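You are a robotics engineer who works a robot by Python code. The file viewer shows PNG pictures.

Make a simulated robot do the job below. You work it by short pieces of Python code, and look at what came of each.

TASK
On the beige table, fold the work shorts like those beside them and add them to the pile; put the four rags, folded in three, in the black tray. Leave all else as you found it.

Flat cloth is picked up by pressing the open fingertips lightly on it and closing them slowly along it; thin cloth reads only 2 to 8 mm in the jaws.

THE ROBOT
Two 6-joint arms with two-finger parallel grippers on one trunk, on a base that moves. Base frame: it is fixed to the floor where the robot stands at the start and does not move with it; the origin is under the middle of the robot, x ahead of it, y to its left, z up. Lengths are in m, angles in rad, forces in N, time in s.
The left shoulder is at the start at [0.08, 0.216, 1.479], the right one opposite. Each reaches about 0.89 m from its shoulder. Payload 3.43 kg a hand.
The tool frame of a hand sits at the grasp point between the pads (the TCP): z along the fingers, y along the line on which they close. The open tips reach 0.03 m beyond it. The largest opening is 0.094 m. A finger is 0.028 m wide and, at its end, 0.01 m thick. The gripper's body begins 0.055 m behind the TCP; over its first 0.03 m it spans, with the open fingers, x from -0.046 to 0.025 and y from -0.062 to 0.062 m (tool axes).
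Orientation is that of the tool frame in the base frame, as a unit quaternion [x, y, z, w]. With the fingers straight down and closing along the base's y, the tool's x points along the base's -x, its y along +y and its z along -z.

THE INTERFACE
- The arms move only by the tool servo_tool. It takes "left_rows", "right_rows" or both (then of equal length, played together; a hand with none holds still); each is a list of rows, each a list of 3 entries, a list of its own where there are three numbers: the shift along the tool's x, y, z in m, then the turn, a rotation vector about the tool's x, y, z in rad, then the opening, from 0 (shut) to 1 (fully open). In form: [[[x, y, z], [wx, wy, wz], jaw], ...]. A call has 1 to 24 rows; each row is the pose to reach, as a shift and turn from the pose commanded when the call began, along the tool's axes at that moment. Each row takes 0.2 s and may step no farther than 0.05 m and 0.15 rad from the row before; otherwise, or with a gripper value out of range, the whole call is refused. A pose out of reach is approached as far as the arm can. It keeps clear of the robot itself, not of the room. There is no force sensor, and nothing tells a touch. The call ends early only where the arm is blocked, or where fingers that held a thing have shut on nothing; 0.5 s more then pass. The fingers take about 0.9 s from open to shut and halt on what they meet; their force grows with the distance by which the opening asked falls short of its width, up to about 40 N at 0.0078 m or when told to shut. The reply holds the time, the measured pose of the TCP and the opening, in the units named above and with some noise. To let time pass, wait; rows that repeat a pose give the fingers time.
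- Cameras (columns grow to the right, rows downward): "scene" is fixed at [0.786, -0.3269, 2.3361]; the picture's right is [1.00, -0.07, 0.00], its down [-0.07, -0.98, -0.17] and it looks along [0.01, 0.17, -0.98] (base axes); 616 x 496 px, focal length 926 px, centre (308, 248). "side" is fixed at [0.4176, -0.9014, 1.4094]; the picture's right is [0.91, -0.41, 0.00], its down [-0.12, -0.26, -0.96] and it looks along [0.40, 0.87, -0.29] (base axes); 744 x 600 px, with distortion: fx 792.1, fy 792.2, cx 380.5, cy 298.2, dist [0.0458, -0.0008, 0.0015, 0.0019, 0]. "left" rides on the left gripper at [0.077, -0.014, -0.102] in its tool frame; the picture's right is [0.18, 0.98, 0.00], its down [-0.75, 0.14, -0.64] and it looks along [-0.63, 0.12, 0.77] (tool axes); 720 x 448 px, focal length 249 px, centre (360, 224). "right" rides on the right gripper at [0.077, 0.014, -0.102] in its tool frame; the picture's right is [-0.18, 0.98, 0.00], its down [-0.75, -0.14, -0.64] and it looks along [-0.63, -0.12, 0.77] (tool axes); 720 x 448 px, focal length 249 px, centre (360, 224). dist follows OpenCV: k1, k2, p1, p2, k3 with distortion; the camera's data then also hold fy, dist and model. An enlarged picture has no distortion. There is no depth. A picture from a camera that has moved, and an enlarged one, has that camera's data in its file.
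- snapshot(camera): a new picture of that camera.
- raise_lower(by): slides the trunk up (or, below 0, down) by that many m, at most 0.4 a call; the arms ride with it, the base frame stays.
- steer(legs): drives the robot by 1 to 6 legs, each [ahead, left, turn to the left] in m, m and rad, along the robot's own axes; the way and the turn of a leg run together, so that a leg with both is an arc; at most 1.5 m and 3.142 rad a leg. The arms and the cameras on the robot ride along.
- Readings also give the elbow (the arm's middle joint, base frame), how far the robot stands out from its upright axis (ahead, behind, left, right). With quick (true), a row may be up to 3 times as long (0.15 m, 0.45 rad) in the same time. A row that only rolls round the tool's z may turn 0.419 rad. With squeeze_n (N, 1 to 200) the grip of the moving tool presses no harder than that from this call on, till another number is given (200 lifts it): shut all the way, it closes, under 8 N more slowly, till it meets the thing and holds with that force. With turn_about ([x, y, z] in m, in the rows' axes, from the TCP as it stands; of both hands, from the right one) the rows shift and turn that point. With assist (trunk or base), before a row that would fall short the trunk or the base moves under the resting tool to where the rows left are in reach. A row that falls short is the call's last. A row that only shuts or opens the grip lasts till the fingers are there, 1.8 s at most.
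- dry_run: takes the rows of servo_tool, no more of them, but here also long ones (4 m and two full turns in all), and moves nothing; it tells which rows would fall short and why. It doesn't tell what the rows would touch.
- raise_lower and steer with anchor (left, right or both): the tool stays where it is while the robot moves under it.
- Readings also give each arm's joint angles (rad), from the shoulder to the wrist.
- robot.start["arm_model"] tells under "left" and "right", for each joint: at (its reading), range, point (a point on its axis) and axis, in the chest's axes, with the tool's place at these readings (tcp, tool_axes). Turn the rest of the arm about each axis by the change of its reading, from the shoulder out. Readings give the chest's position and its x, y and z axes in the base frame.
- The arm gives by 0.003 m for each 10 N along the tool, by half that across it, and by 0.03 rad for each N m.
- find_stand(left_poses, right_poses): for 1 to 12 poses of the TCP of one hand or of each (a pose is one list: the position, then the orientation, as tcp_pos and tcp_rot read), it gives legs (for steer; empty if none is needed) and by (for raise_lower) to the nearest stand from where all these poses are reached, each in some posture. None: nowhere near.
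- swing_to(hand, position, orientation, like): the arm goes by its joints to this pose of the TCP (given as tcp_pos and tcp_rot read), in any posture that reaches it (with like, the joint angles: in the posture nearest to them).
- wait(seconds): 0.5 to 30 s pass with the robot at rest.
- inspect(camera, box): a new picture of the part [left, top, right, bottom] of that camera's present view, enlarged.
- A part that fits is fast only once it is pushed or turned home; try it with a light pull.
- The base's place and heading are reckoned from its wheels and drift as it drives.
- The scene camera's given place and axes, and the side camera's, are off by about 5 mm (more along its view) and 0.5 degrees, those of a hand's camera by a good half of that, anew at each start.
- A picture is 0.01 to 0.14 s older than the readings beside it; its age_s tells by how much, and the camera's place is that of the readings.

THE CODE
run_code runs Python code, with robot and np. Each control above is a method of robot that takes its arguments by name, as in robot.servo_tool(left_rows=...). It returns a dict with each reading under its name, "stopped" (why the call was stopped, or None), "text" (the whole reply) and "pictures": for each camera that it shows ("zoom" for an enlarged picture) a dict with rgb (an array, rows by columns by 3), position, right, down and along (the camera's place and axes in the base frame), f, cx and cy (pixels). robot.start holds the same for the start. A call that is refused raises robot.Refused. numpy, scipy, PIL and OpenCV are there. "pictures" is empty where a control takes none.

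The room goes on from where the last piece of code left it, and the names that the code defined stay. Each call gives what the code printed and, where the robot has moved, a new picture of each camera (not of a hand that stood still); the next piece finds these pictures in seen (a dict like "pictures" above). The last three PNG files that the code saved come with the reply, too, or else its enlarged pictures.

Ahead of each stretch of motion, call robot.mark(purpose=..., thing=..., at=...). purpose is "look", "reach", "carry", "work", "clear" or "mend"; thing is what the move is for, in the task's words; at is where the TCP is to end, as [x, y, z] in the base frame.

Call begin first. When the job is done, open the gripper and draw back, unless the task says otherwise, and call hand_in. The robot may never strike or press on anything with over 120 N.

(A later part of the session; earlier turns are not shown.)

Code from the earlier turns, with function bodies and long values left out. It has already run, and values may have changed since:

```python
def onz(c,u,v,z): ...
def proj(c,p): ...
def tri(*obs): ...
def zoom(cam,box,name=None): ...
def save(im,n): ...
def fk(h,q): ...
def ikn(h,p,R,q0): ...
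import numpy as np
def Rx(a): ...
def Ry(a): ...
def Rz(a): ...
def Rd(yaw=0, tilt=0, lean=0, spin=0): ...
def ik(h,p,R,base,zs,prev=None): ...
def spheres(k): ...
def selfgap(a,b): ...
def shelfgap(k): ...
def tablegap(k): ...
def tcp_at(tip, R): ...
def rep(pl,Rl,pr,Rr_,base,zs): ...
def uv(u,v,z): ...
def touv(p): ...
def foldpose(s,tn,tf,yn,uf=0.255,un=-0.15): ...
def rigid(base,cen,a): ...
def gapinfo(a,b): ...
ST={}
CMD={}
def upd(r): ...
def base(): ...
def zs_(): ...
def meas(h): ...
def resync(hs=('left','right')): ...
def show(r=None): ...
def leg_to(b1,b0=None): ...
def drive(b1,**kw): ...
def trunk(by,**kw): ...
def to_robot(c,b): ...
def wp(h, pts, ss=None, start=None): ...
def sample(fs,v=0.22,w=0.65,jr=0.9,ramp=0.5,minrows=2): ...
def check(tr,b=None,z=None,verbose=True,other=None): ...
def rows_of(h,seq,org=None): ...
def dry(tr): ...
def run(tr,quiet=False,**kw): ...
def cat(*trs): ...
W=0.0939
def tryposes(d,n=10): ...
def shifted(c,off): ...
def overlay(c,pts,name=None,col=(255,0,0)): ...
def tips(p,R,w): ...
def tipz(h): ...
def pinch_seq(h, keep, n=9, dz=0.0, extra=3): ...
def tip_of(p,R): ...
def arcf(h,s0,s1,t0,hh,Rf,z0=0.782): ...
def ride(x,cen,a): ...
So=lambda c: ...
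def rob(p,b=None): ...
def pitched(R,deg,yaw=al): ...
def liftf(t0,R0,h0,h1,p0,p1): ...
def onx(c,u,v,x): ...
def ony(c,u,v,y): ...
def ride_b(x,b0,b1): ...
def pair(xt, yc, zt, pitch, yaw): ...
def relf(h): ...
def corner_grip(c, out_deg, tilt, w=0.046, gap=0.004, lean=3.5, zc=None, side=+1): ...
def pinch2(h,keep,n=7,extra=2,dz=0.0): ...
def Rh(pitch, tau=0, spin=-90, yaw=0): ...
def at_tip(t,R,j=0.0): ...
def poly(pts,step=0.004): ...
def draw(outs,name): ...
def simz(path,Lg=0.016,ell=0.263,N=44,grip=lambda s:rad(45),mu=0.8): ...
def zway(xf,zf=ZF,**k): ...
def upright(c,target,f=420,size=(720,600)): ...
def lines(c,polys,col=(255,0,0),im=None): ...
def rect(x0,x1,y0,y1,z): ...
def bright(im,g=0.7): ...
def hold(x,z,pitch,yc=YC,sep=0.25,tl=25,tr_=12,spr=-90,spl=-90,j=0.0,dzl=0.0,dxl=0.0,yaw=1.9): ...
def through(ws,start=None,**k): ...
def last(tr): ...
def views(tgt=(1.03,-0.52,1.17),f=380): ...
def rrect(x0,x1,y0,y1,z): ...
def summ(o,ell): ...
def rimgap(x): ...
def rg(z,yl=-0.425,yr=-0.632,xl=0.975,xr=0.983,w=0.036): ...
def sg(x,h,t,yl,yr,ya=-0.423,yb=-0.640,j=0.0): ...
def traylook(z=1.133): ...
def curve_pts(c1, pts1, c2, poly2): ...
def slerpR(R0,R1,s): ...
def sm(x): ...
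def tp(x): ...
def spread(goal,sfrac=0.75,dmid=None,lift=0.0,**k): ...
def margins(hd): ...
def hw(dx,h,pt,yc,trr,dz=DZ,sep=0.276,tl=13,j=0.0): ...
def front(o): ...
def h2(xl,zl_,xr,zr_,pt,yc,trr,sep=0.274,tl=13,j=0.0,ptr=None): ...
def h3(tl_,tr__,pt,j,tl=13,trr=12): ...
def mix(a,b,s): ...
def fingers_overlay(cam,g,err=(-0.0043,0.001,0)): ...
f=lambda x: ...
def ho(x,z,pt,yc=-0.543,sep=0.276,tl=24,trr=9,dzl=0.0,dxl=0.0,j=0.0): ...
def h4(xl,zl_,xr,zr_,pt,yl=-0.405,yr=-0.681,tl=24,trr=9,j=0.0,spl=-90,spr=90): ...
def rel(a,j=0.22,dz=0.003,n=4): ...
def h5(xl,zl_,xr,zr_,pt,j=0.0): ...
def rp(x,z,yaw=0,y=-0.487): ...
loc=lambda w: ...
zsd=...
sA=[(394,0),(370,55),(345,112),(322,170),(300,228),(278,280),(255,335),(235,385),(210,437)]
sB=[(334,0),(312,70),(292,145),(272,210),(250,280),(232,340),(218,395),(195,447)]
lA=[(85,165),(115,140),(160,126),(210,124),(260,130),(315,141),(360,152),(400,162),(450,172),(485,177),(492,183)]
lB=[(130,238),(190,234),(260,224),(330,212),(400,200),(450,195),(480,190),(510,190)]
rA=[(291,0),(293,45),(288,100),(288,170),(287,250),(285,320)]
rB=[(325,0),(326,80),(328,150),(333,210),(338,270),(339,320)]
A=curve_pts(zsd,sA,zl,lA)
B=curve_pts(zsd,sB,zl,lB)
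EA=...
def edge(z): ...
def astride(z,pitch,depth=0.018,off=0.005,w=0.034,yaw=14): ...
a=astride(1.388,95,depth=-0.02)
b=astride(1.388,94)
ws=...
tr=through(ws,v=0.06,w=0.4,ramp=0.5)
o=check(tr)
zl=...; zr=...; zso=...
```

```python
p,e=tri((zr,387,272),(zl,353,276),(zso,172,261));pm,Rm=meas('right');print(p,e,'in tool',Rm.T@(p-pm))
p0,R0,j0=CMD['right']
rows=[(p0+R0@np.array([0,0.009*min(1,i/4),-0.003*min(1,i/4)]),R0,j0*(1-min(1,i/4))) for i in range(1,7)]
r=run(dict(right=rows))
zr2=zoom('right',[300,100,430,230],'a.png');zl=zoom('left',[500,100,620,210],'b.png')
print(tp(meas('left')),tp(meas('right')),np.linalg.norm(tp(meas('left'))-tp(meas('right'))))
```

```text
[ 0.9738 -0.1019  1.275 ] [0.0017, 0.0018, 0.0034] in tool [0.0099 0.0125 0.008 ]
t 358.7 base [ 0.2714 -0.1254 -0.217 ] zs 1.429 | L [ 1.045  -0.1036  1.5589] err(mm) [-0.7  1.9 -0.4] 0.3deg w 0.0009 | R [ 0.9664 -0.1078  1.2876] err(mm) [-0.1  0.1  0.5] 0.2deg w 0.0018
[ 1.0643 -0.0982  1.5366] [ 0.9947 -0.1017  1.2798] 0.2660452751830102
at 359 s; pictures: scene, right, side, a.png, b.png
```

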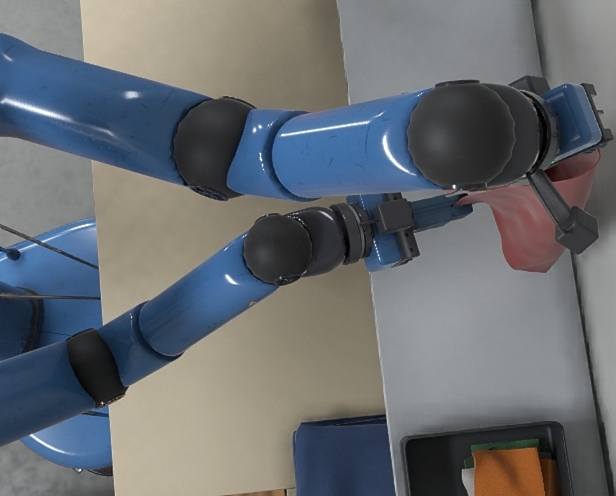

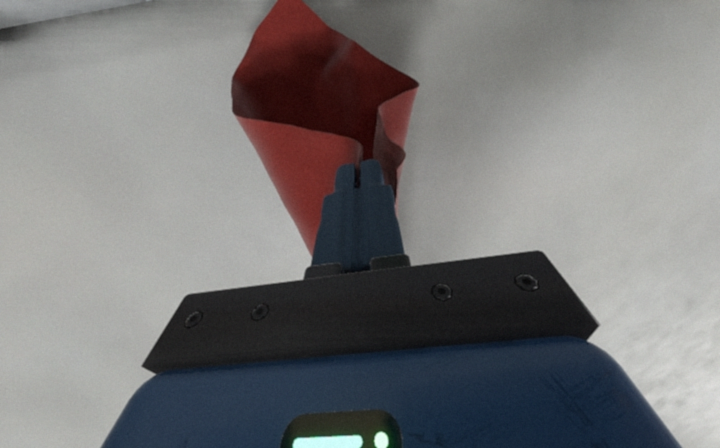

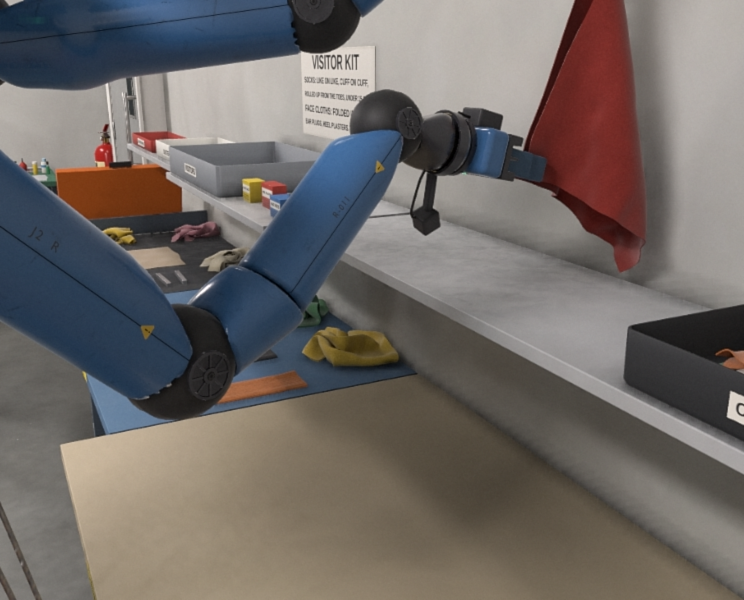

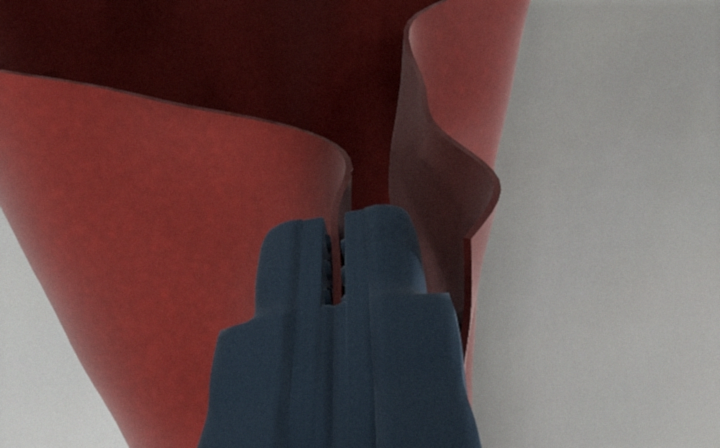

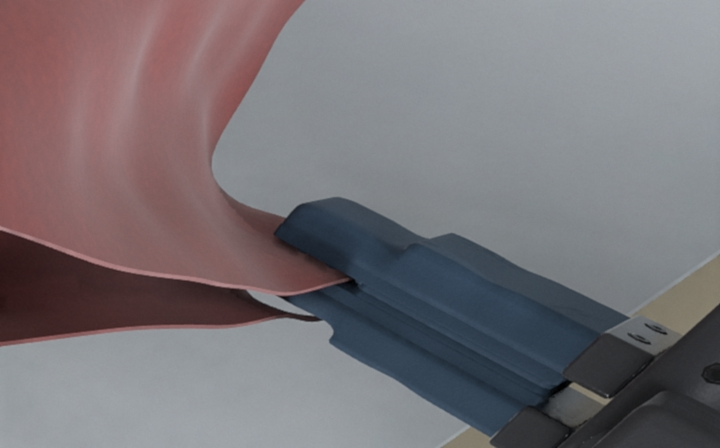

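```python
def spread2(goal,sfrac=0.6,dmid=0.01,lift=0.04,**k):
    L0=tp(CMD['left']);R0=tp(CMD['right']);L1=tp(goal['left']);R1=tp(goal['right'])
    u0=R0-L0;d0=np.linalg.norm(u0);u0/=d0;u1=R1-L1;d1=np.linalg.norm(u1);u1/=d1
    om=np.arccos(np.clip(u0@u1,-1,1));RL0,RR0=CMD['left'][1].copy(),CMD['right'][1].copy()
    def Lt(x): return L0+(L1-L0)*np.array([x,x**2.2,x*x])+np.array([-0.5*lift,0.3*lift,lift])*np.sin(np.pi*x**0.7)
    def g(x): y=min(1,x/sfrac);return 1-(1-y)**1.6
    def Rt(x):
        s=g(x);u=(np.sin((1-s)*om)*u0+np.sin(s*om)*u1)/np.sin(om)
        return Lt(x)+u*(d0+(d1-d0)*x-dmid*np.sin(np.pi*x))
    return sample(dict(left=lambda x: at_tip(Lt(x),slerpR(RL0,goal['left'][1],1-(1-x)**1.8),0),right=lambda x: at_tip(Rt(x),slerpR(RR0,goal['right'][1],g(x)),0)),**k)
goal=hold(1.068,1.50,62,yc=-0.543,sep=0.272,tl=21,tr_=9,spl=90,spr=90)
tr=spread2(goal,v=0.17,w=0.6,ramp=0.9)
o=check(tr)
for a,b in list(zip(tr['left'],tr['right']))[::2]:
    A_,B_=tp(a),tp(b);print(A_,B_,'low',round(max(B_[2]-0.29,A_[2]-0.42),3),round(np.linalg.norm(A_-B_),3))
```

```text
26 rows {'self': (0.039, 0), 'Lreach': (0.043, 25), 'Llim': (0.033, 6), 'Lshelf': (0.243, 17), 'Ltable': (0.54, 19), 'Lsing': (1.263, 25), 'Rreach': (0.023, 25), 'Rlim': (0.393, 12), 'Rshelf': (0.094, 0), 'Rtable': (0.327, 0), 'Rsing': (1.006, 0), 'L-dq': (-0.085, 22), 'R-dq': (-0.143, 4)}
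[ 1.0636 -0.0991  1.5399] [ 0.9937 -0.106   1.2824] low 1.12 0.267
[ 1.0594 -0.0968  1.5481] [ 0.9913 -0.1336  1.2934] low 1.128 0.266
[ 1.0543 -0.095   1.5578] [ 0.9916 -0.1845  1.3167] low 1.138 0.265
[ 1.0502 -0.0957  1.5653] [ 0.9964 -0.2379  1.3503] low 1.145 0.263
[ 1.0473 -0.0996  1.5702] [ 1.0047 -0.2861  1.3913] low 1.15 0.262
[ 1.0453 -0.1076  1.5726] [ 1.0159 -0.3287  1.4378] low 1.153 0.261
[ 1.0444 -0.122   1.572 ] [ 1.0296 -0.3672  1.4875] low 1.198 0.26
[ 1.0452 -0.1491  1.5667] [ 1.0454 -0.4067  1.5361] low 1.246 0.259
[ 1.0488 -0.2025  1.5527] [ 1.0575 -0.4633  1.5527] low 1.263 0.261
[ 1.0534 -0.2609  1.5367] [ 1.0621 -0.5247  1.5367] low 1.247 0.264
[ 1.0577 -0.3193  1.5213] [ 1.0666 -0.5863  1.5213] low 1.231 0.267
[ 1.0613 -0.3727  1.5081] [ 1.0703 -0.6428  1.5081] low 1.218 0.27
[ 1.0632 -0.4022  1.5011] [ 1.0722 -0.6738  1.5011] low 1.211 0.272
at 359 s; pictures: none, as the robot has not moved
```

```python
if 'every row' in dry(tr)['text']:
    robot.mark(purpose="carry",thing="red rag",at=[float(v) for v in goal['right'][0]])
    r=run(tr)
    robot.wait(seconds=1.0)
    l=robot.snapshot(camera='left')['pictures']['left'];r_=robot.snapshot(camera='right')['pictures']['right']
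    zl=zoom('left',[480,0,700,240],'a.png');zr=zoom('right',[500,0,700,320],'b.png')
```

```text
DRY: every row is in reach
t 365.3 base [ 0.2714 -0.1253 -0.217 ] zs 1.429 | L [ 1.0366 -0.3958  1.5126] err(mm) [-1.8  1.3 -0.5] 0.3deg w 0.0009 | R [ 1.046  -0.6755  1.5141] err(mm) [-0.2 -0.4  0.2] 0.2deg w 0.0018
at 367 s; pictures: scene, right, left, side, a.png, b.png
```

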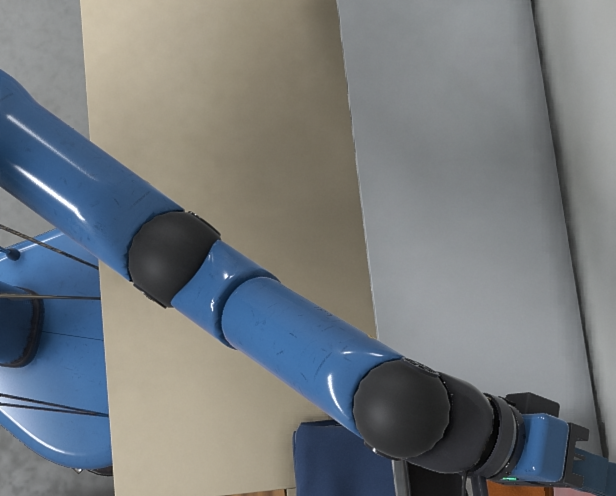

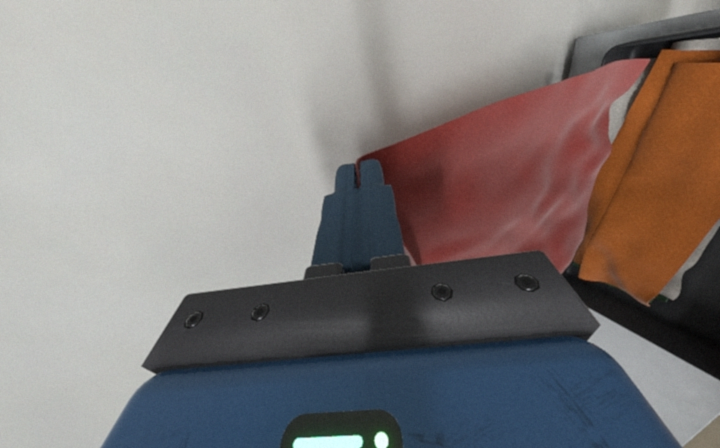

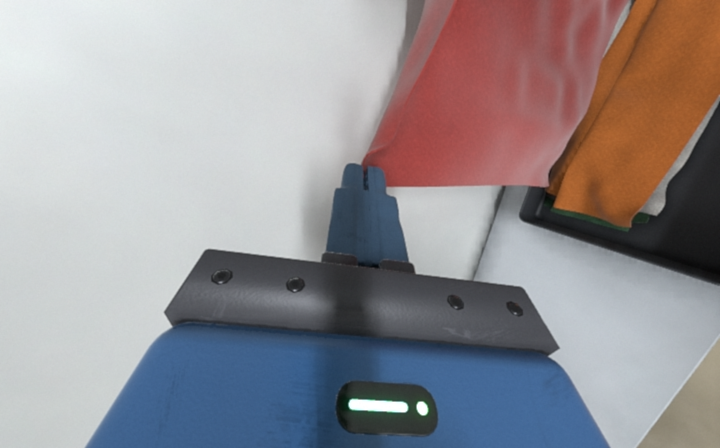

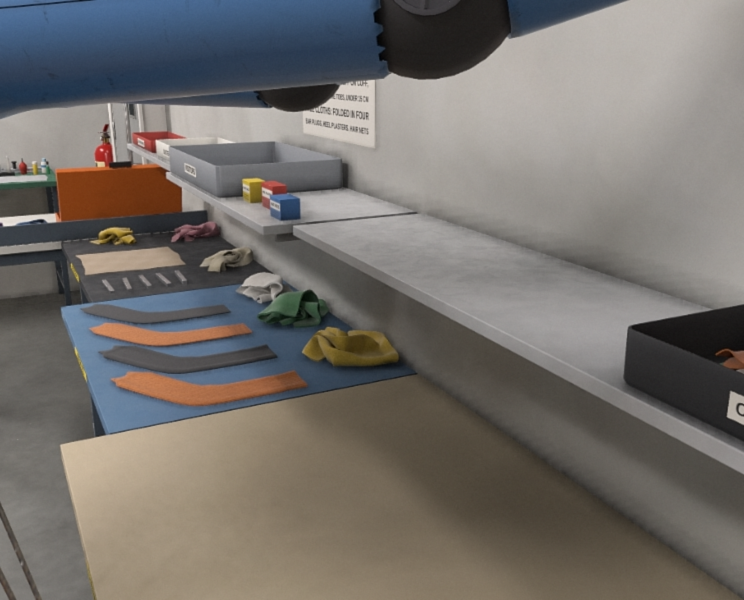

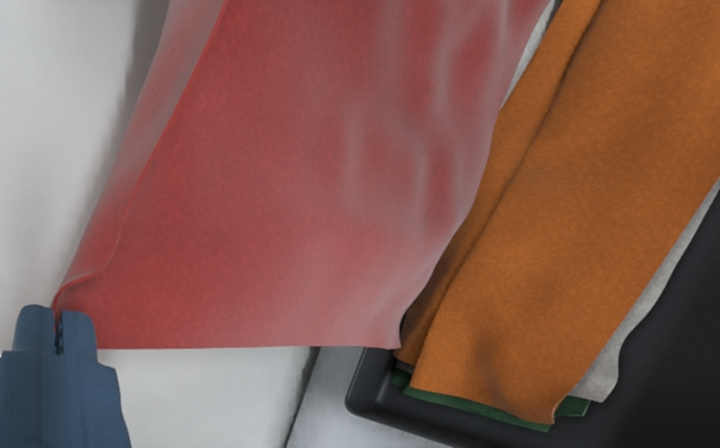

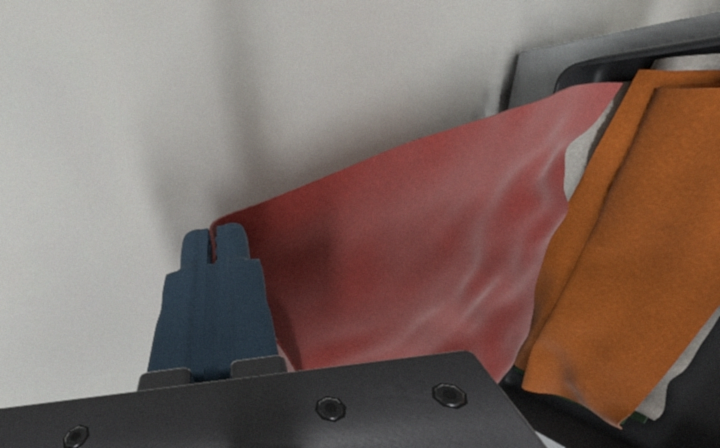

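```python
print(tp(meas('left')),tp(meas('right')))
for z in (1.20,1.21,1.22,1.23):
    print(z,'BL',onz(zl,399,349,z).round(3),'BR',onz(zr,623,82,z).round(3))
    print('   L',[onz(zl,u,v,z).round(3) for u,v in [(402,318),(440,260),(475,200),(500,110),(548,5)]])
    print('   R',[onz(zr,u,v,z).round(3) for u,v in [(600,118),(565,153),(567,205),(537,280),(527,335),(500,380)]])
print('bump',tri((zl,500,110),(zr,537,280)),tri((zl,475,200),(zr,527,335)))
print('orange: far L',tri((zl,410,386),(zr,523,388)),'top corner',tri((zl,553,425),(zr,620,428)))
for z in (1.15,1.16): print(z,'front',[onz(zl,u,v,z).round(3) for u,v in [(556,402),(610,340),(660,270),(718,182)]],'white',[onz(zl,u,v,z-0.008).round(3) for u,v in [(604,402),(620,345),(680,262),(718,195)]],'rear',[onz(zl,u,v,z).round(3) for u,v in [(395,356),(500,110),(562,2)]])
```

```text
[ 1.0616 -0.4059  1.4994] [ 1.0723 -0.6793  1.5001]
1.2 BL [ 1.076 -0.416  1.2  ] BR [ 1.066 -0.7    1.2  ]
   L [array([ 1.083, -0.436,  1.2  ]), array([ 1.076, -0.476,  1.2  ]), array([ 1.072, -0.512,  1.2  ]), array([ 1.08 , -0.562,  1.2  ]), array([ 1.079, -0.613,  1.2  ])]
   R [array([ 1.071, -0.679,  1.2  ]), array([ 1.084, -0.656,  1.2  ]), array([ 1.071, -0.619,  1.2  ]), array([ 1.073, -0.552,  1.2  ]), array([ 1.066, -0.495,  1.2  ]), array([ 1.073, -0.429,  1.2  ])]
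1.21 BL [ 1.073 -0.417  1.21 ] BR [ 1.063 -0.701  1.21 ]
   L [array([ 1.079, -0.436,  1.21 ]), array([ 1.072, -0.475,  1.21 ]), array([ 1.068, -0.51 ,  1.21 ]), array([ 1.076, -0.558,  1.21 ]), array([ 1.076, -0.608,  1.21 ])]
   R [array([ 1.067, -0.681,  1.21 ]), array([ 1.08 , -0.658,  1.21 ]), array([ 1.068, -0.622,  1.21 ]), array([ 1.069, -0.557,  1.21 ]), array([ 1.062, -0.501,  1.21 ]), array([ 1.07 , -0.438,  1.21 ])]
1.22 BL [ 1.069 -0.417  1.22 ] BR [ 1.059 -0.702  1.22 ]
   L [array([ 1.075, -0.436,  1.22 ]), array([ 1.069, -0.474,  1.22 ]), array([ 1.065, -0.508,  1.22 ]), array([ 1.072, -0.555,  1.22 ]), array([ 1.072, -0.604,  1.22 ])]
   R [array([ 1.064, -0.682,  1.22 ]), array([ 1.076, -0.661,  1.22 ]), array([ 1.064, -0.626,  1.22 ]), array([ 1.066, -0.562,  1.22 ]), array([ 1.059, -0.508,  1.22 ]), array([ 1.066, -0.447,  1.22 ])]
1.23 BL [ 1.065 -0.418  1.23 ] BR [ 1.056 -0.703  1.23 ]
   L [array([ 1.071, -0.436,  1.23 ]), array([ 1.065, -0.473,  1.23 ]), array([ 1.061, -0.506,  1.23 ]), array([ 1.069, -0.552,  1.23 ]), array([ 1.068, -0.599,  1.23 ])]
   R [array([ 1.06 , -0.684,  1.23 ]), array([ 1.072, -0.663,  1.23 ]), array([ 1.06 , -0.629,  1.23 ]), array([ 1.062, -0.567,  1.23 ]), array([ 1.055, -0.515,  1.23 ]), array([ 1.062, -0.455,  1.23 ])]
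bump (array([ 1.0719, -0.5574,  1.2122]), [0.0032, 0.0032]) (array([ 1.0616, -0.5079,  1.2204]), [0.003, 0.003])
orange: far L (array([ 1.0729, -0.3893,  1.1495]), [0.004, 0.004]) top corner (array([ 0.9941, -0.3899,  1.1363]), [0.0033, 0.0033])
1.15 front [array([ 1.   , -0.405,  1.15 ]), array([ 0.993, -0.447,  1.15 ]), array([ 0.991, -0.488,  1.15 ]), array([ 0.989, -0.533,  1.15 ])] white [array([ 0.982, -0.412,  1.142]), array([ 0.989, -0.446,  1.142]), array([ 0.986, -0.494,  1.142]), array([ 0.988, -0.529,  1.142])] rear [array([ 1.095, -0.408,  1.15 ]), array([ 1.099, -0.578,  1.15 ]), array([ 1.091, -0.636,  1.15 ])]
1.16 front [array([ 0.998, -0.406,  1.16 ]), array([ 0.992, -0.447,  1.16 ]), array([ 0.989, -0.487,  1.16 ]), array([ 0.988, -0.531,  1.16 ])] white [array([ 0.981, -0.412,  1.152]), array([ 0.988, -0.445,  1.152]), array([ 0.985, -0.493,  1.152]), array([ 0.986, -0.527,  1.152])] rear [array([ 1.091, -0.409,  1.16 ]), array([ 1.095, -0.575,  1.16 ]), array([ 1.088, -0.632,  1.16 ])]
at 367 s; pictures: none, as the robot has not moved
```

```python
import inspect as _i
s=robot.snapshot(camera='side')['pictures']['side'];save(s['rgb'],'side.png')
print(proj(So(s) if callable(So) else s,[[1.06,-0.406,1.5],[1.07,-0.68,1.5],[1.0,-0.39,1.15],[1.0,-0.70,1.15]]) if False else '')
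print(type(So))
z=zoom('side',[400,120,744,600],'z1.png')
z2=zoom('scene',[430,300,616,496],'z2.png')
```

```text
<class 'function'>
at 367 s; pictures: side.png, z1.png, z2.png
```

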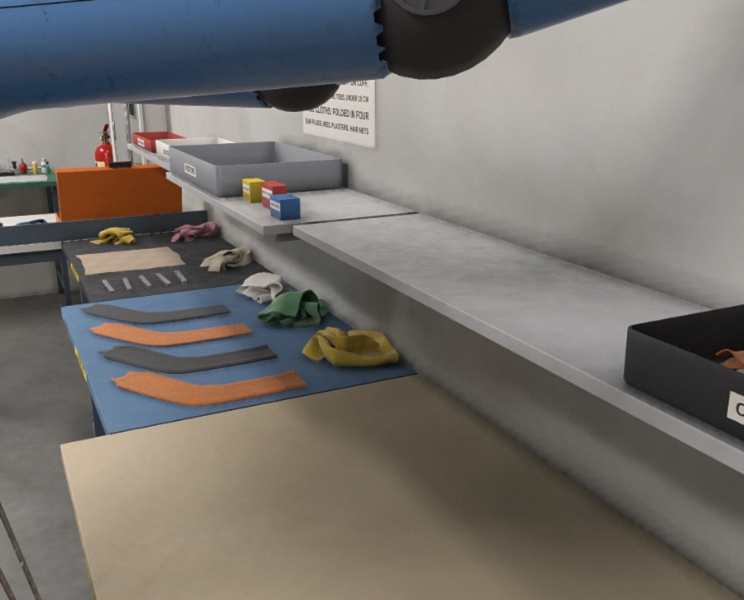

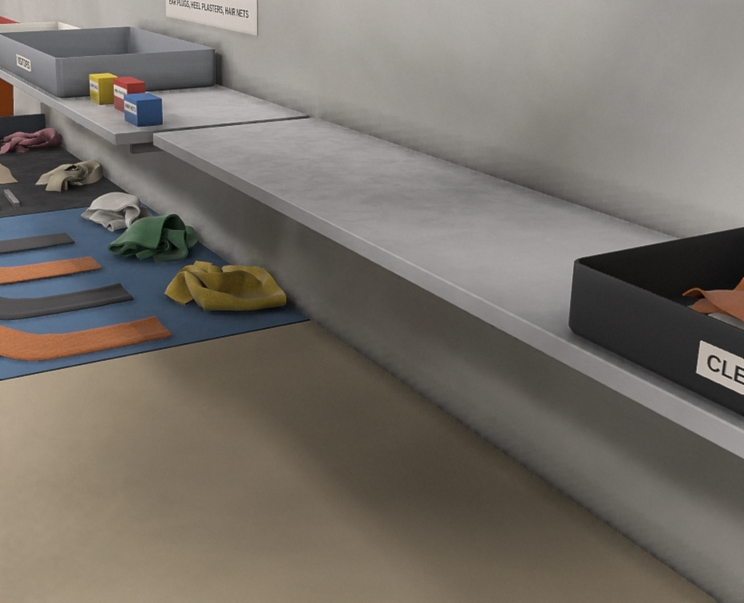

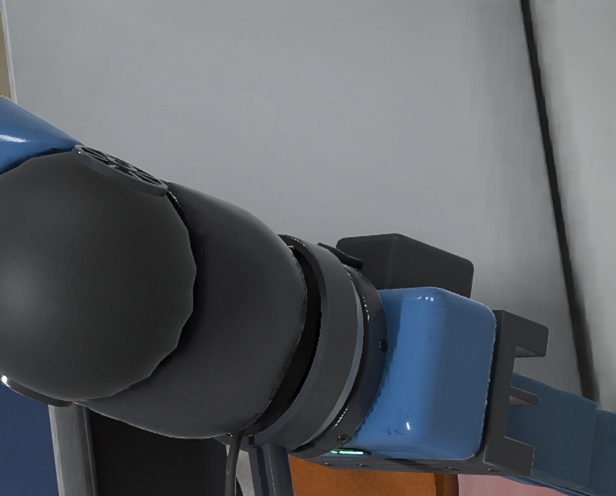

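```python
L=robot.snapshot(camera='left')['pictures']['left'];Rr=robot.snapshot(camera='right')['pictures']['right']
save(bright(L['rgb']),'L.png');save(bright(Rr['rgb']),'R.png')
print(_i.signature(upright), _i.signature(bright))
print(L['position'],Rr['position'])
```

```text
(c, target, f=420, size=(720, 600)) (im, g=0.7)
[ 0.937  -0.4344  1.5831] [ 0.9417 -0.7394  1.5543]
at 367 s; pictures: L.png, R.png
```

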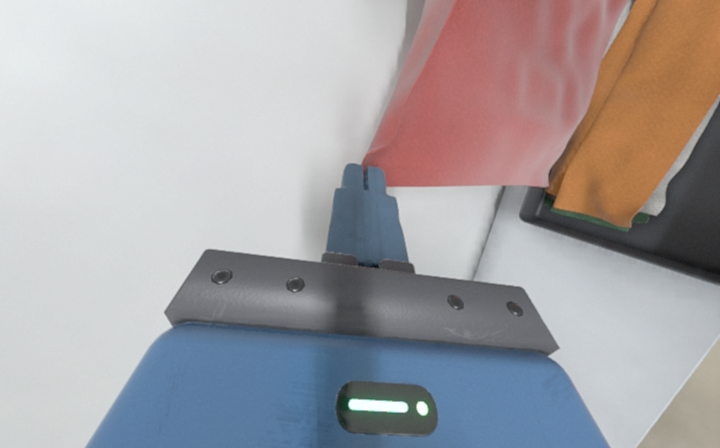

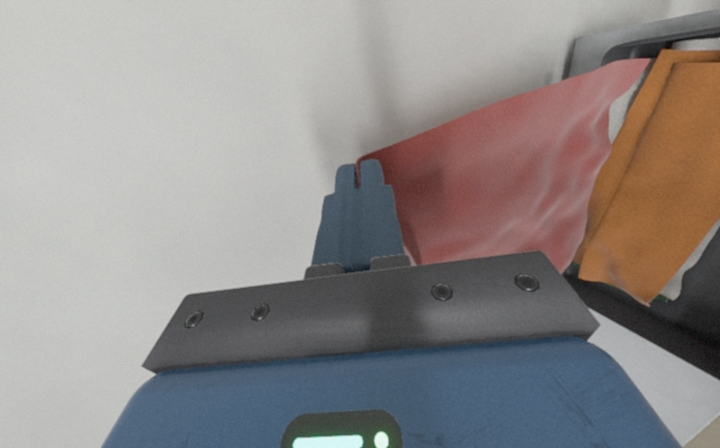

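```python
def hr(x,z,pt,yc,tl=21,trr=9,sep=0.272): return hold(x,z,pt,yc=yc,sep=sep,tl=tl,tr_=trr,spl=90,spr=90)
h0=1.156
ws=[hr(1.079,1.465,61.5,-0.536),hr(1.083,h0+0.285,61,-0.534),hr(1.082,h0+0.274,61,-0.534),hr(1.069,h0+0.254,60.5,-0.535),hr(1.03,h0+0.213,60,-0.538),hr(0.996,h0+0.178,60,-0.541)]
trA=through(ws,v=0.07,w=0.4,ramp=0.5)
print(len(trA['left']));print(check(trA));print(dry(trA)['text'][:400])
print([np.round(tp(x),3) for x in trA['right']])
```

```text
17
17 rows {'self': (0.134, 15), 'Lreach': (0.044, 0), 'Llim': (0.686, 16), 'Lshelf': (0.2, 16), 'Ltable': (0.41, 16), 'Lsing': (1.208, 5), 'Rreach': (0.023, 1), 'Rlim': (0.667, 0), 'Rshelf': (0.203, 16), 'Rtable': (0.422, 16), 'Rsing': (1.131, 5), 'L-dq': (-0.052, 7), 'R-dq': (-0.076, 7)}
{'self': (0.134, 15), 'Lreach': (0.044, 0), 'Llim': (0.686, 16), 'Lshelf': (0.2, 16), 'Ltable': (0.41, 16), 'Lsing': (1.208, 5), 'Rreach': (0.023, 1), 'Rlim': (0.667, 0), 'Rshelf': (0.203, 16), 'Rtable': (0.422, 16), 'Rsing': (1.131, 5), 'L-dq': (-0.052, 7), 'R-dq': (-0.076, 7)}
DRY: every row is in reach
every row is in reach
[array([ 1.074, -0.678,  1.496]), array([ 1.077, -0.676,  1.488]), array([ 1.081, -0.673,  1.475]), array([ 1.084, -0.672,  1.462]), array([ 1.087, -0.67 ,  1.449]), array([ 1.087, -0.67 ,  1.435]), array([ 1.083, -0.67 ,  1.422]), array([ 1.075, -0.671,  1.412]), array([ 1.066, -0.671,  1.401]), array([ 1.057, -0.672,  1.392]), array([ 1.048, -0.673,  1.382]), array([ 1.038, -0.674,  1.372]), array([ 1.029, -0.674,  1.363]), array([ 1.019, -0.675,  1.353]), array([ 1.01 , -0.676,  1.344]), array([ 1.003, -0.677,  1.337]), array([ 1.001, -0.677,  1.334])]
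at 367 s; pictures: scene, side
```

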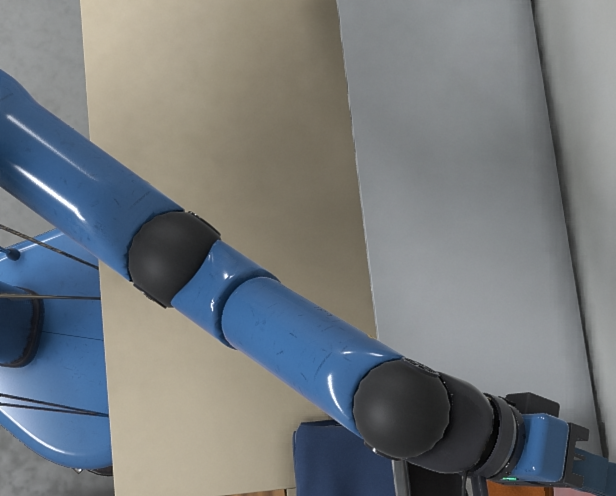

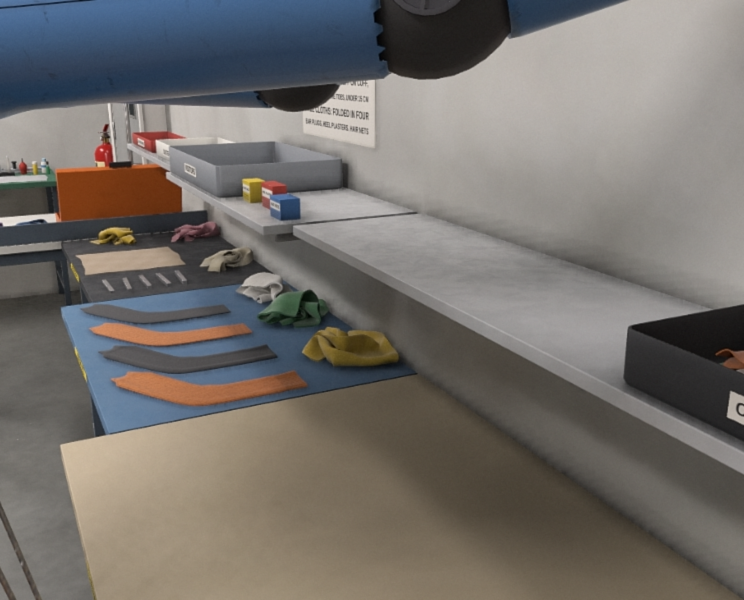

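```python
robot.mark(purpose='work',thing='red rag: fold in three in the black tray',at=[float(v) for v in trA['left'][-1][0]])
r=run(trA)
L=robot.snapshot(camera='left')['pictures']['left'];Rr=robot.snapshot(camera='right')['pictures']['right']
save(bright(upright(L,(1.04,-0.52,1.17))['rgb'] if isinstance(upright(L,(1.04,-0.52,1.17)),dict) else upright(L,(1.04,-0.52,1.17))),'L.png')
save(bright(upright(Rr,(1.04,-0.56,1.17))['rgb'] if isinstance(upright(Rr,(1.04,-0.56,1.17)),dict) else upright(Rr,(1.04,-0.56,1.17))),'R.png')
```

```text
t 370.2 base [ 0.2713 -0.1254 -0.217 ] zs 1.429 | L [ 0.965  -0.3928  1.3479] err(mm) [-1.9  2.3 -0.1] 0.4deg w 0.0009 | R [ 0.9749 -0.6734  1.3486] err(mm) [ 0.2 -0.3 -0.2] 0.3deg w 0.0018
at 371 s; pictures: scene, right, left, side, L.png, R.png
```

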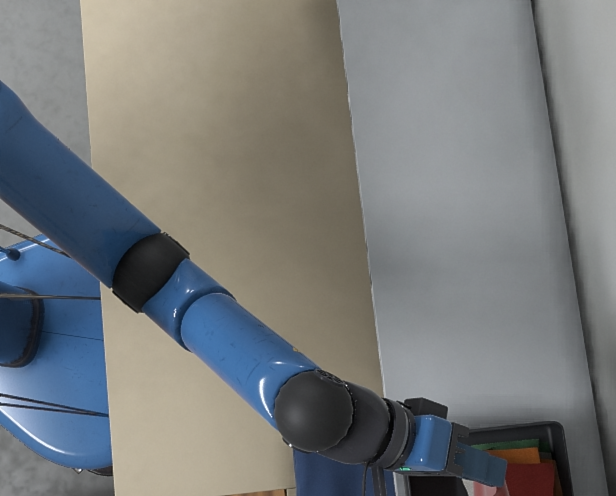

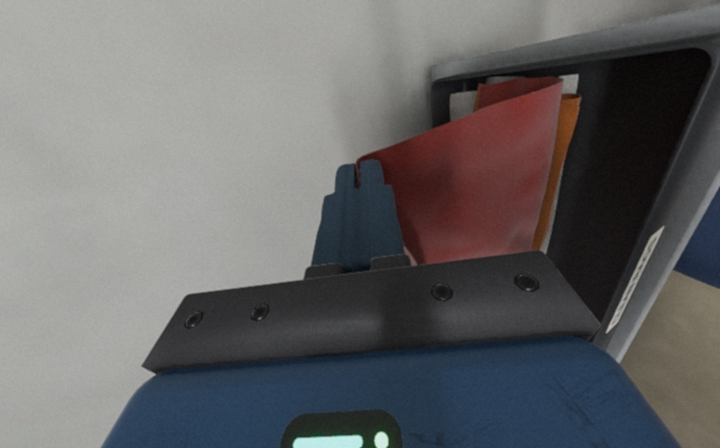

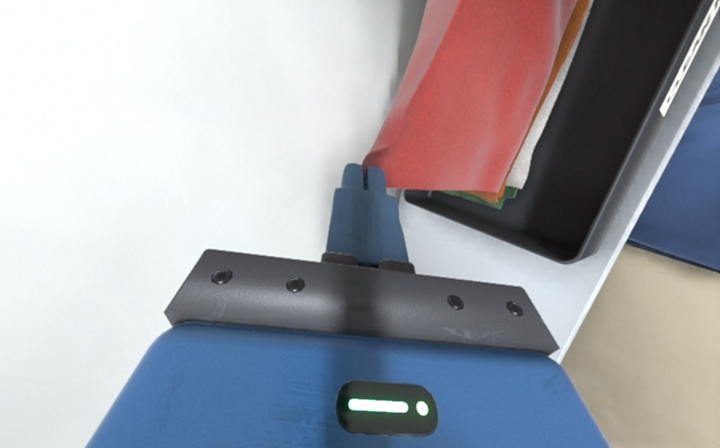

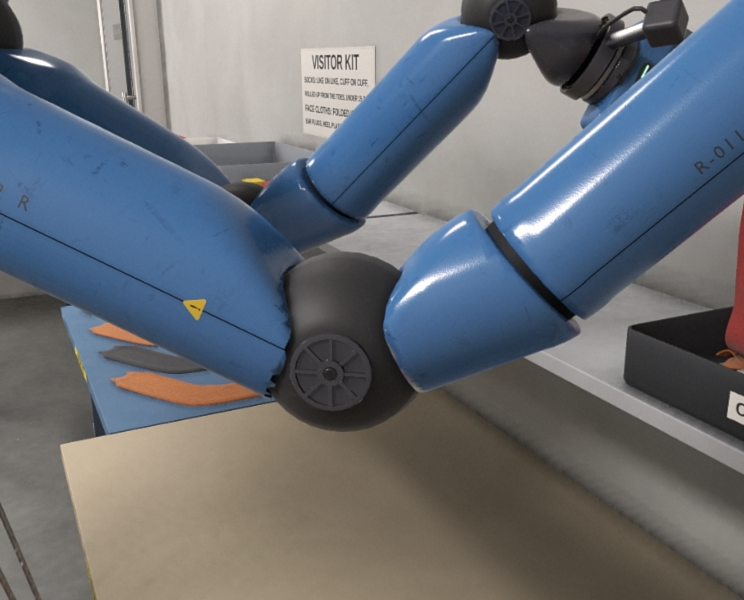

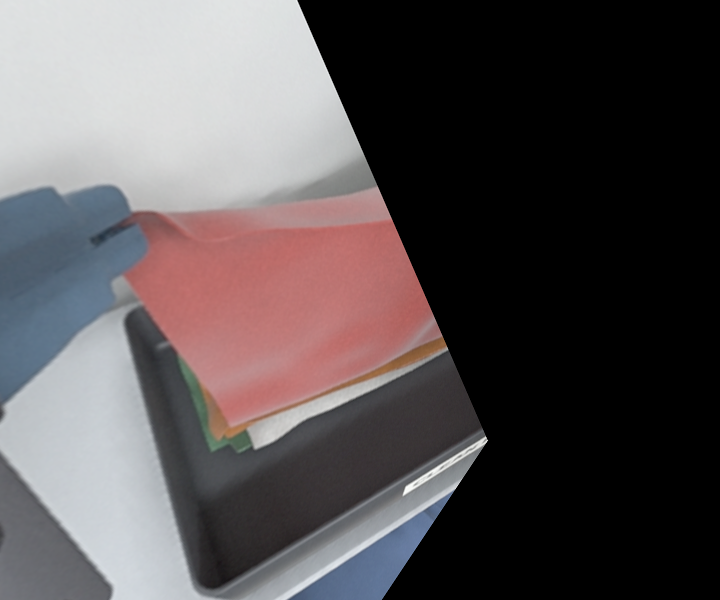

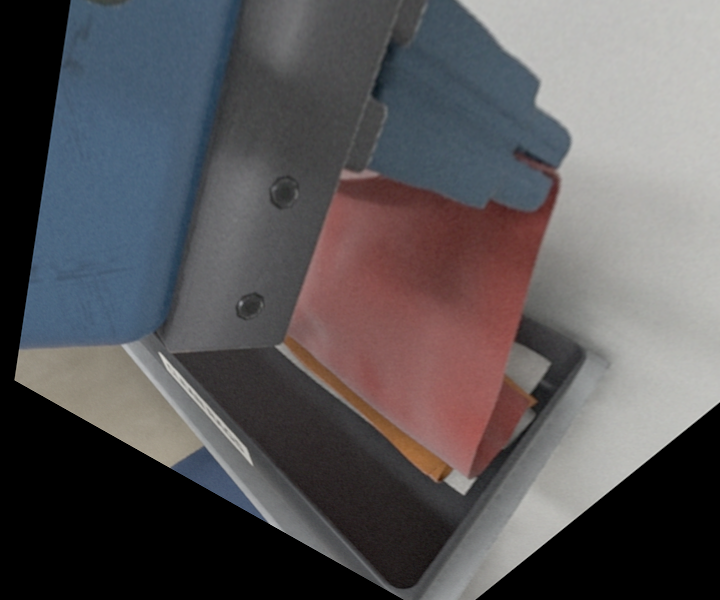

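```python
zs_=So(zoom('scene',[460,410,580,496]));save(bright(zs_['rgb']),'z1.png')
zr_=zoom('right',[430,50,620,170]);save(bright(zr_['rgb']),'z2.png')
zl_=zoom('left',[400,130,560,230]);save(bright(zl_['rgb']),'z3.png')
print(zs_['rgb'].shape,zr_['rgb'].shape,zl_['rgb'].shape)
```

```text
(496, 616, 3) (448, 720, 3) (448, 720, 3)
at 371 s; pictures: z1.png, z2.png, z3.png
```

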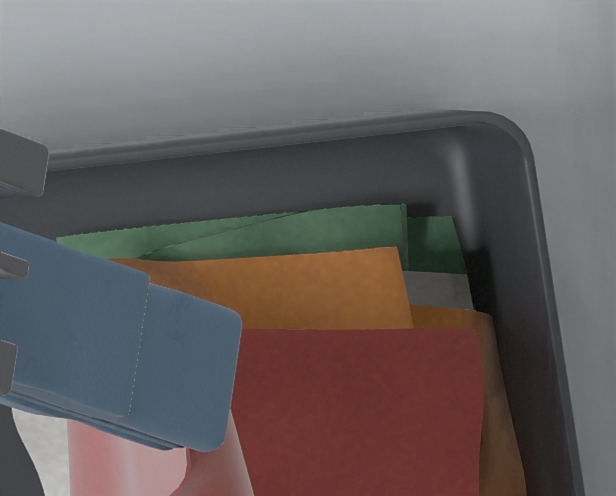

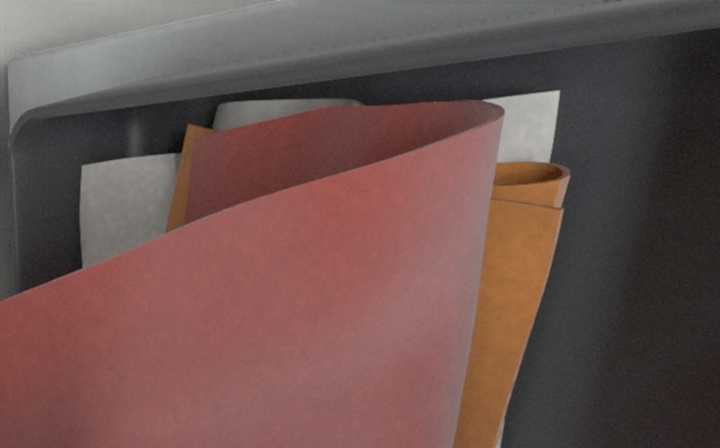

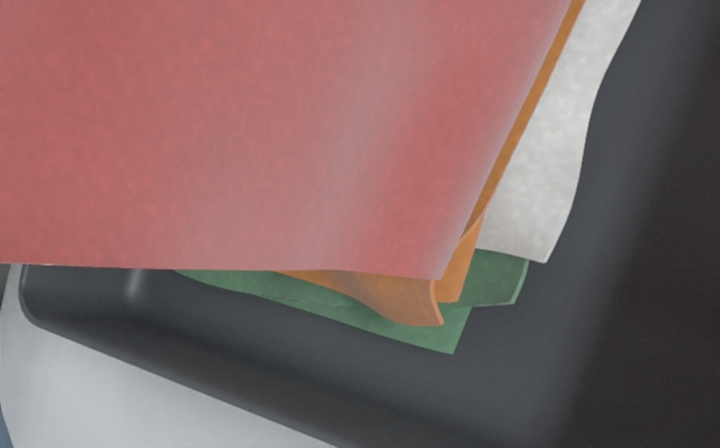

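```python
for z in (1.15,1.158):
    print('z',z)
    print(' scene rear-left corner',np.round(onz(zs_,476,329,z),3),'rear lower',np.round(onz(zs_,480,490,z),3),' edge at finger',np.round(onz(zs_,245,329,z),3))
    print(' right rear corner',np.round(onz(zr_,200,137,z),3),' mid',np.round(onz(zr_,350,106,z),3),' near',np.round(onz(zr_,480,100,z),3), np.round(onz(zr_,503,112,z+0.012),3))
    print(' left near',np.round(onz(zl_,441,279,z+0.012),3),np.round(onz(zl_,570,5,z+0.012),3))
    print(' orange front right',np.round(onz(zr_,562,208,z),3),' orange front left',np.round(onz(zl_,441,323,z),3))
print(tp(CMD['left']),tp(CMD['right']))
```

```text
z 1.15
 scene rear-left corner [ 1.093 -0.415  1.15 ] rear lower [ 1.09  -0.453  1.15 ]  edge at finger [ 1.037 -0.411  1.15 ]
 right rear corner [ 1.067 -0.698  1.15 ]  mid [ 1.026 -0.703  1.15 ]  near [ 0.998 -0.703  1.15 ] [ 0.988 -0.702  1.162]
 left near [ 0.992 -0.404  1.162] [ 0.987 -0.463  1.162]
 orange front right [ 0.978 -0.682  1.15 ]  orange front left [ 0.994 -0.393  1.15 ]
z 1.158
 scene rear-left corner [ 1.091 -0.414  1.158] rear lower [ 1.088 -0.452  1.158]  edge at finger [ 1.036 -0.41   1.158]
 right rear corner [ 1.061 -0.699  1.158]  mid [ 1.021 -0.704  1.158]  near [ 0.994 -0.704  1.158] [ 0.983 -0.703  1.17 ]
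 left near [ 0.988 -0.405  1.17 ] [ 0.984 -0.462  1.17 ]
 orange front right [ 0.975 -0.684  1.158]  orange front left [ 0.99  -0.394  1.158]
[ 0.9915 -0.4051  1.334 ] [ 1.0005 -0.6769  1.334 ]
at 371 s; pictures: none, as the robot has not moved
```

```python
def h5(xl,zl,xr,zr,pt,j=0.0,tl=21,trr=9,yl=-0.408,yr=-0.678): return h4(xl,zl,xr,zr,pt,yl=yl,yr=yr,tl=tl,trr=trr,j=j,spl=90,spr=90)
wsa=[h5(0.989,1.330,0.979,1.311,60,yl=-0.407,yr=-0.677)]
tB1=through(wsa,v=0.06,w=0.4,ramp=0.3)
wsb=[h5(1.011,1.314,1.000,1.296,60),h5(1.052,1.270,1.040,1.253,60),h5(1.094,1.224,1.080,1.208,60)]
tB2=through(wsb,start=last(tB1),v=0.07,w=0.4,ramp=0.4)
trB=cat(tB1,tB2)
print(len(trB['left']));check(trB);print(dry(trB)['text'][:200])
print([ (round(rimgap(a),3),round(rimgap(b),3)) for a,b in zip(trB['left'],trB['right'])])
for a,b in zip(trB['left'],trB['right']): print(np.round(tp(a),3),np.round(tp(b),3),round(np.linalg.norm(tp(a)-tp(b)),4))
```

```text
18
Traceback (most recent call last):
  File "code236", line 7, in <module>
    print(len(trB['left']));check(trB);print(dry(trB)['text'][:200])
                            ~~~~~^^^^^
TypeError: 'dict' object is not callable
at 371 s; pictures: none, as the robot has not moved
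```

```python
def names(f,seen_=None):
    out=set()
    def rec(c):
        out.update(c.co_names)
        for k in c.co_consts:
            if hasattr(k,'co_names'): rec(k)
    rec(f.__code__); return out
import types
allf={k:v for k,v in globals().items() if isinstance(v,types.FunctionType)}
for k,v in allf.items():
    n=names(v)&{'r','zs_','zr_','zl_','z','L','Rr','s','z2','ws','h0'}
    if n: print(k,n)
print(names(check))
```

```text
show {'zs_'}
check {'zs_'}
hw {'h0'}
{'shelfgap', 'get', 'float', 'next', 'np', 'abs', 'max', 'ik', 'print', 'selfgap', 'dict', 'range', 'tablegap', 'base', 'upper', 'round', 'iter', 'zs_', 'len', 'values', 'CMD'}
at 371 s; pictures: none, as the robot has not moved
```

```python
print(ST['chest position'],ST['trunk travel left (down, up)'], robot.start.get('chest position'))
import dis
ins=[(i.opname,i.argval) for i in dis.get_instructions(check)]
for n,i in enumerate(ins):
    if i[1]=='zs_': print(ins[n-3:n+6])
print(names(base))
```

```text
[0.2682, -0.1248, 1.4293] [-0.761, 0.079] [0.0003, -0.0, 1.4787]
[('LOAD_FAST', 'b'), ('STORE_FAST_LOAD_FAST', ('b', 'z')), ('POP_JUMP_IF_NOT_NONE', 58), ('LOAD_GLOBAL', 'zs_'), ('CALL', 0), ('JUMP_FORWARD', 60), ('LOAD_FAST', 'z'), ('STORE_FAST', 'z'), ('LOAD_GLOBAL', 'len')]
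{'array', 'ST', 'float', 'np'}
at 371 s; pictures: none, as the robot has not moved
```

```python
def zs_(): return float(ST['chest position'][2])
check(trB);print(dry(trB)['text'][:200])
print([ (round(rimgap(a),3),round(rimgap(b),3)) for a,b in zip(trB['left'],trB['right'])])
for a,b in zip(trB['left'],trB['right']): print(np.round(tp(a),3),np.round(tp(b),3),round(np.linalg.norm(tp(a)-tp(b)),4))
```

```text
18 rows {'self': (0.135, 0), 'Lreach': (0.033, 17), 'Llim': (0.686, 0), 'Lshelf': (0.09, 17), 'Ltable': (0.407, 4), 'Lsing': (0.835, 17), 'Rreach': (0.029, 17), 'Rlim': (0.661, 4), 'Rshelf': (0.077, 17), 'Rtable': (0.396, 4), 'Rsing': (0.845, 17), 'L-dq': (-0.064, 15), 'R-dq': (-0.072, 15)}
DRY: every row is in reach
every row is in reach
[(0.139, 0.141), (0.138, 0.136), (0.137, 0.131), (0.136, 0.127), (0.135, 0.124), (0.132, 0.121), (0.126, 0.113), (0.117, 0.104), (0.108, 0.095), (0.099, 0.085), (0.089, 0.076), (0.079, 0.068), (0.07, 0.061), (0.06, 0.052), (0.051, 0.043), (0.042, 0.034), (0.034, 0.026), (0.03, 0.023)]
[ 0.991 -0.405  1.333] [ 0.998 -0.677  1.331] 0.2717
[ 0.991 -0.406  1.333] [ 0.992 -0.677  1.325] 0.2713
[ 0.99  -0.406  1.331] [ 0.987 -0.677  1.32 ] 0.271
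[ 0.989 -0.407  1.331] [ 0.982 -0.677  1.314] 0.2708
[ 0.989 -0.407  1.33 ] [ 0.979 -0.677  1.311] 0.2709
[ 0.993 -0.407  1.327] [ 0.983 -0.677  1.308] 0.2709
[ 1.002 -0.408  1.321] [ 0.992 -0.678  1.302] 0.2708
[ 1.012 -0.408  1.313] [ 1.002 -0.678  1.294] 0.2708
[ 1.022 -0.408  1.304] [ 1.011 -0.678  1.286] 0.2708
[ 1.031 -0.408  1.294] [ 1.019 -0.678  1.276] 0.2708
[ 1.039 -0.408  1.284] [ 1.028 -0.678  1.267] 0.2708
[ 1.048 -0.408  1.274] [ 1.036 -0.678  1.257] 0.2708
[ 1.057 -0.408  1.265] [ 1.045 -0.678  1.248] 0.2708
[ 1.066 -0.408  1.255] [ 1.053 -0.678  1.239] 0.2708
[ 1.074 -0.408  1.246] [ 1.061 -0.678  1.229] 0.2708
[ 1.083 -0.408  1.236] [ 1.07  -0.678  1.22 ] 0.2708
[ 1.091 -0.408  1.228] [ 1.077 -0.678  1.212] 0.2708
[ 1.094 -0.408  1.224] [ 1.08  -0.678  1.208] 0.2708
at 371 s; pictures: scene, side
```

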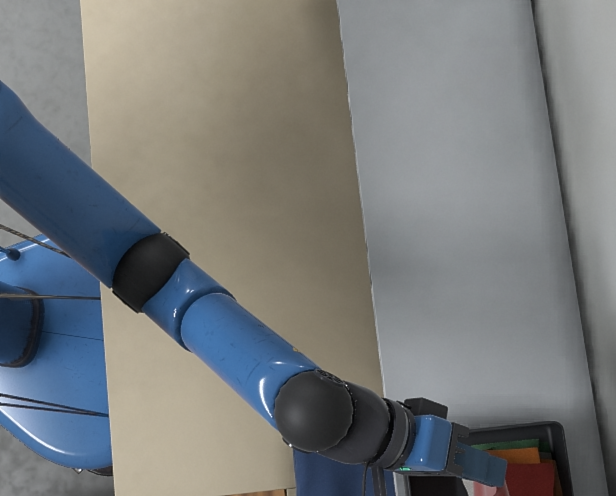

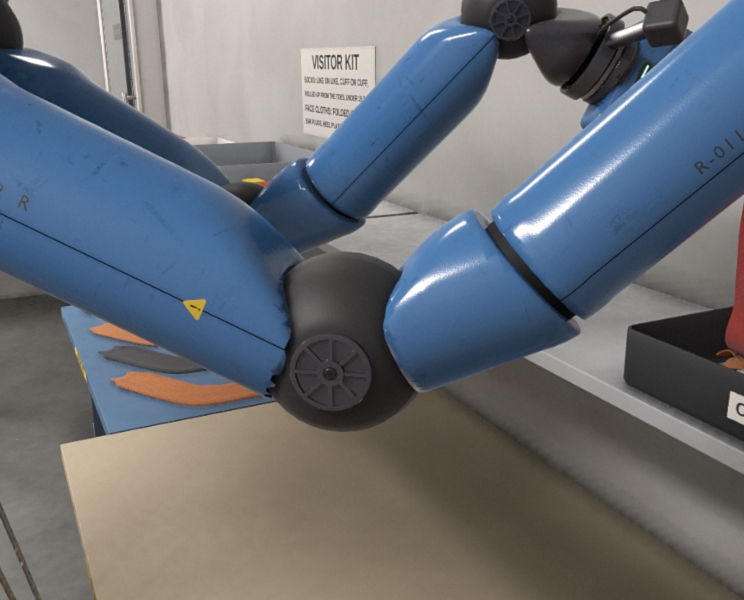

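```python
wsb=[h5(1.011,1.314,1.000,1.296,60),h5(1.052,1.270,1.040,1.253,59),h5(1.094,1.224,1.080,1.208,57.5)]
tB2=through(wsb,start=last(tB1),v=0.07,w=0.4,ramp=0.4)
trB=cat(tB1,tB2);c_=check(trB)
assert 'every row' in dry(trB)['text']
robot.mark(purpose='work',thing='red rag: fold in three in the black tray',at=[float(v) for v in trB['left'][-1][0]])
res=run(trB)
ZSc=So(zoom('scene',[460,410,580,496]));save(bright(ZSc['rgb']),'z1.png')
```

```text
18 rows {'self': (0.135, 0), 'Lreach': (0.031, 17), 'Llim': (0.686, 0), 'Lshelf': (0.094, 17), 'Ltable': (0.407, 4), 'Lsing': (0.868, 17), 'Rreach': (0.026, 17), 'Rlim': (0.661, 4), 'Rshelf': (0.078, 17), 'Rtable': (0.396, 4), 'Rsing': (0.878, 17), 'L-dq': (-0.068, 15), 'R-dq': (-0.077, 15)}
DRY: every row is in reach
t 375.4 base [ 0.2714 -0.1254 -0.217 ] zs 1.429 | L [ 1.0684 -0.3961  1.2384] err(mm) [-1.6  1.9 -0.6] 0.2deg w 0.0009 | R [ 1.0549 -0.6741  1.2238] err(mm) [ 0.   0.  -0.1] 0.5deg w 0.0018
at 375 s; pictures: scene, right, left, side, z1.png
```

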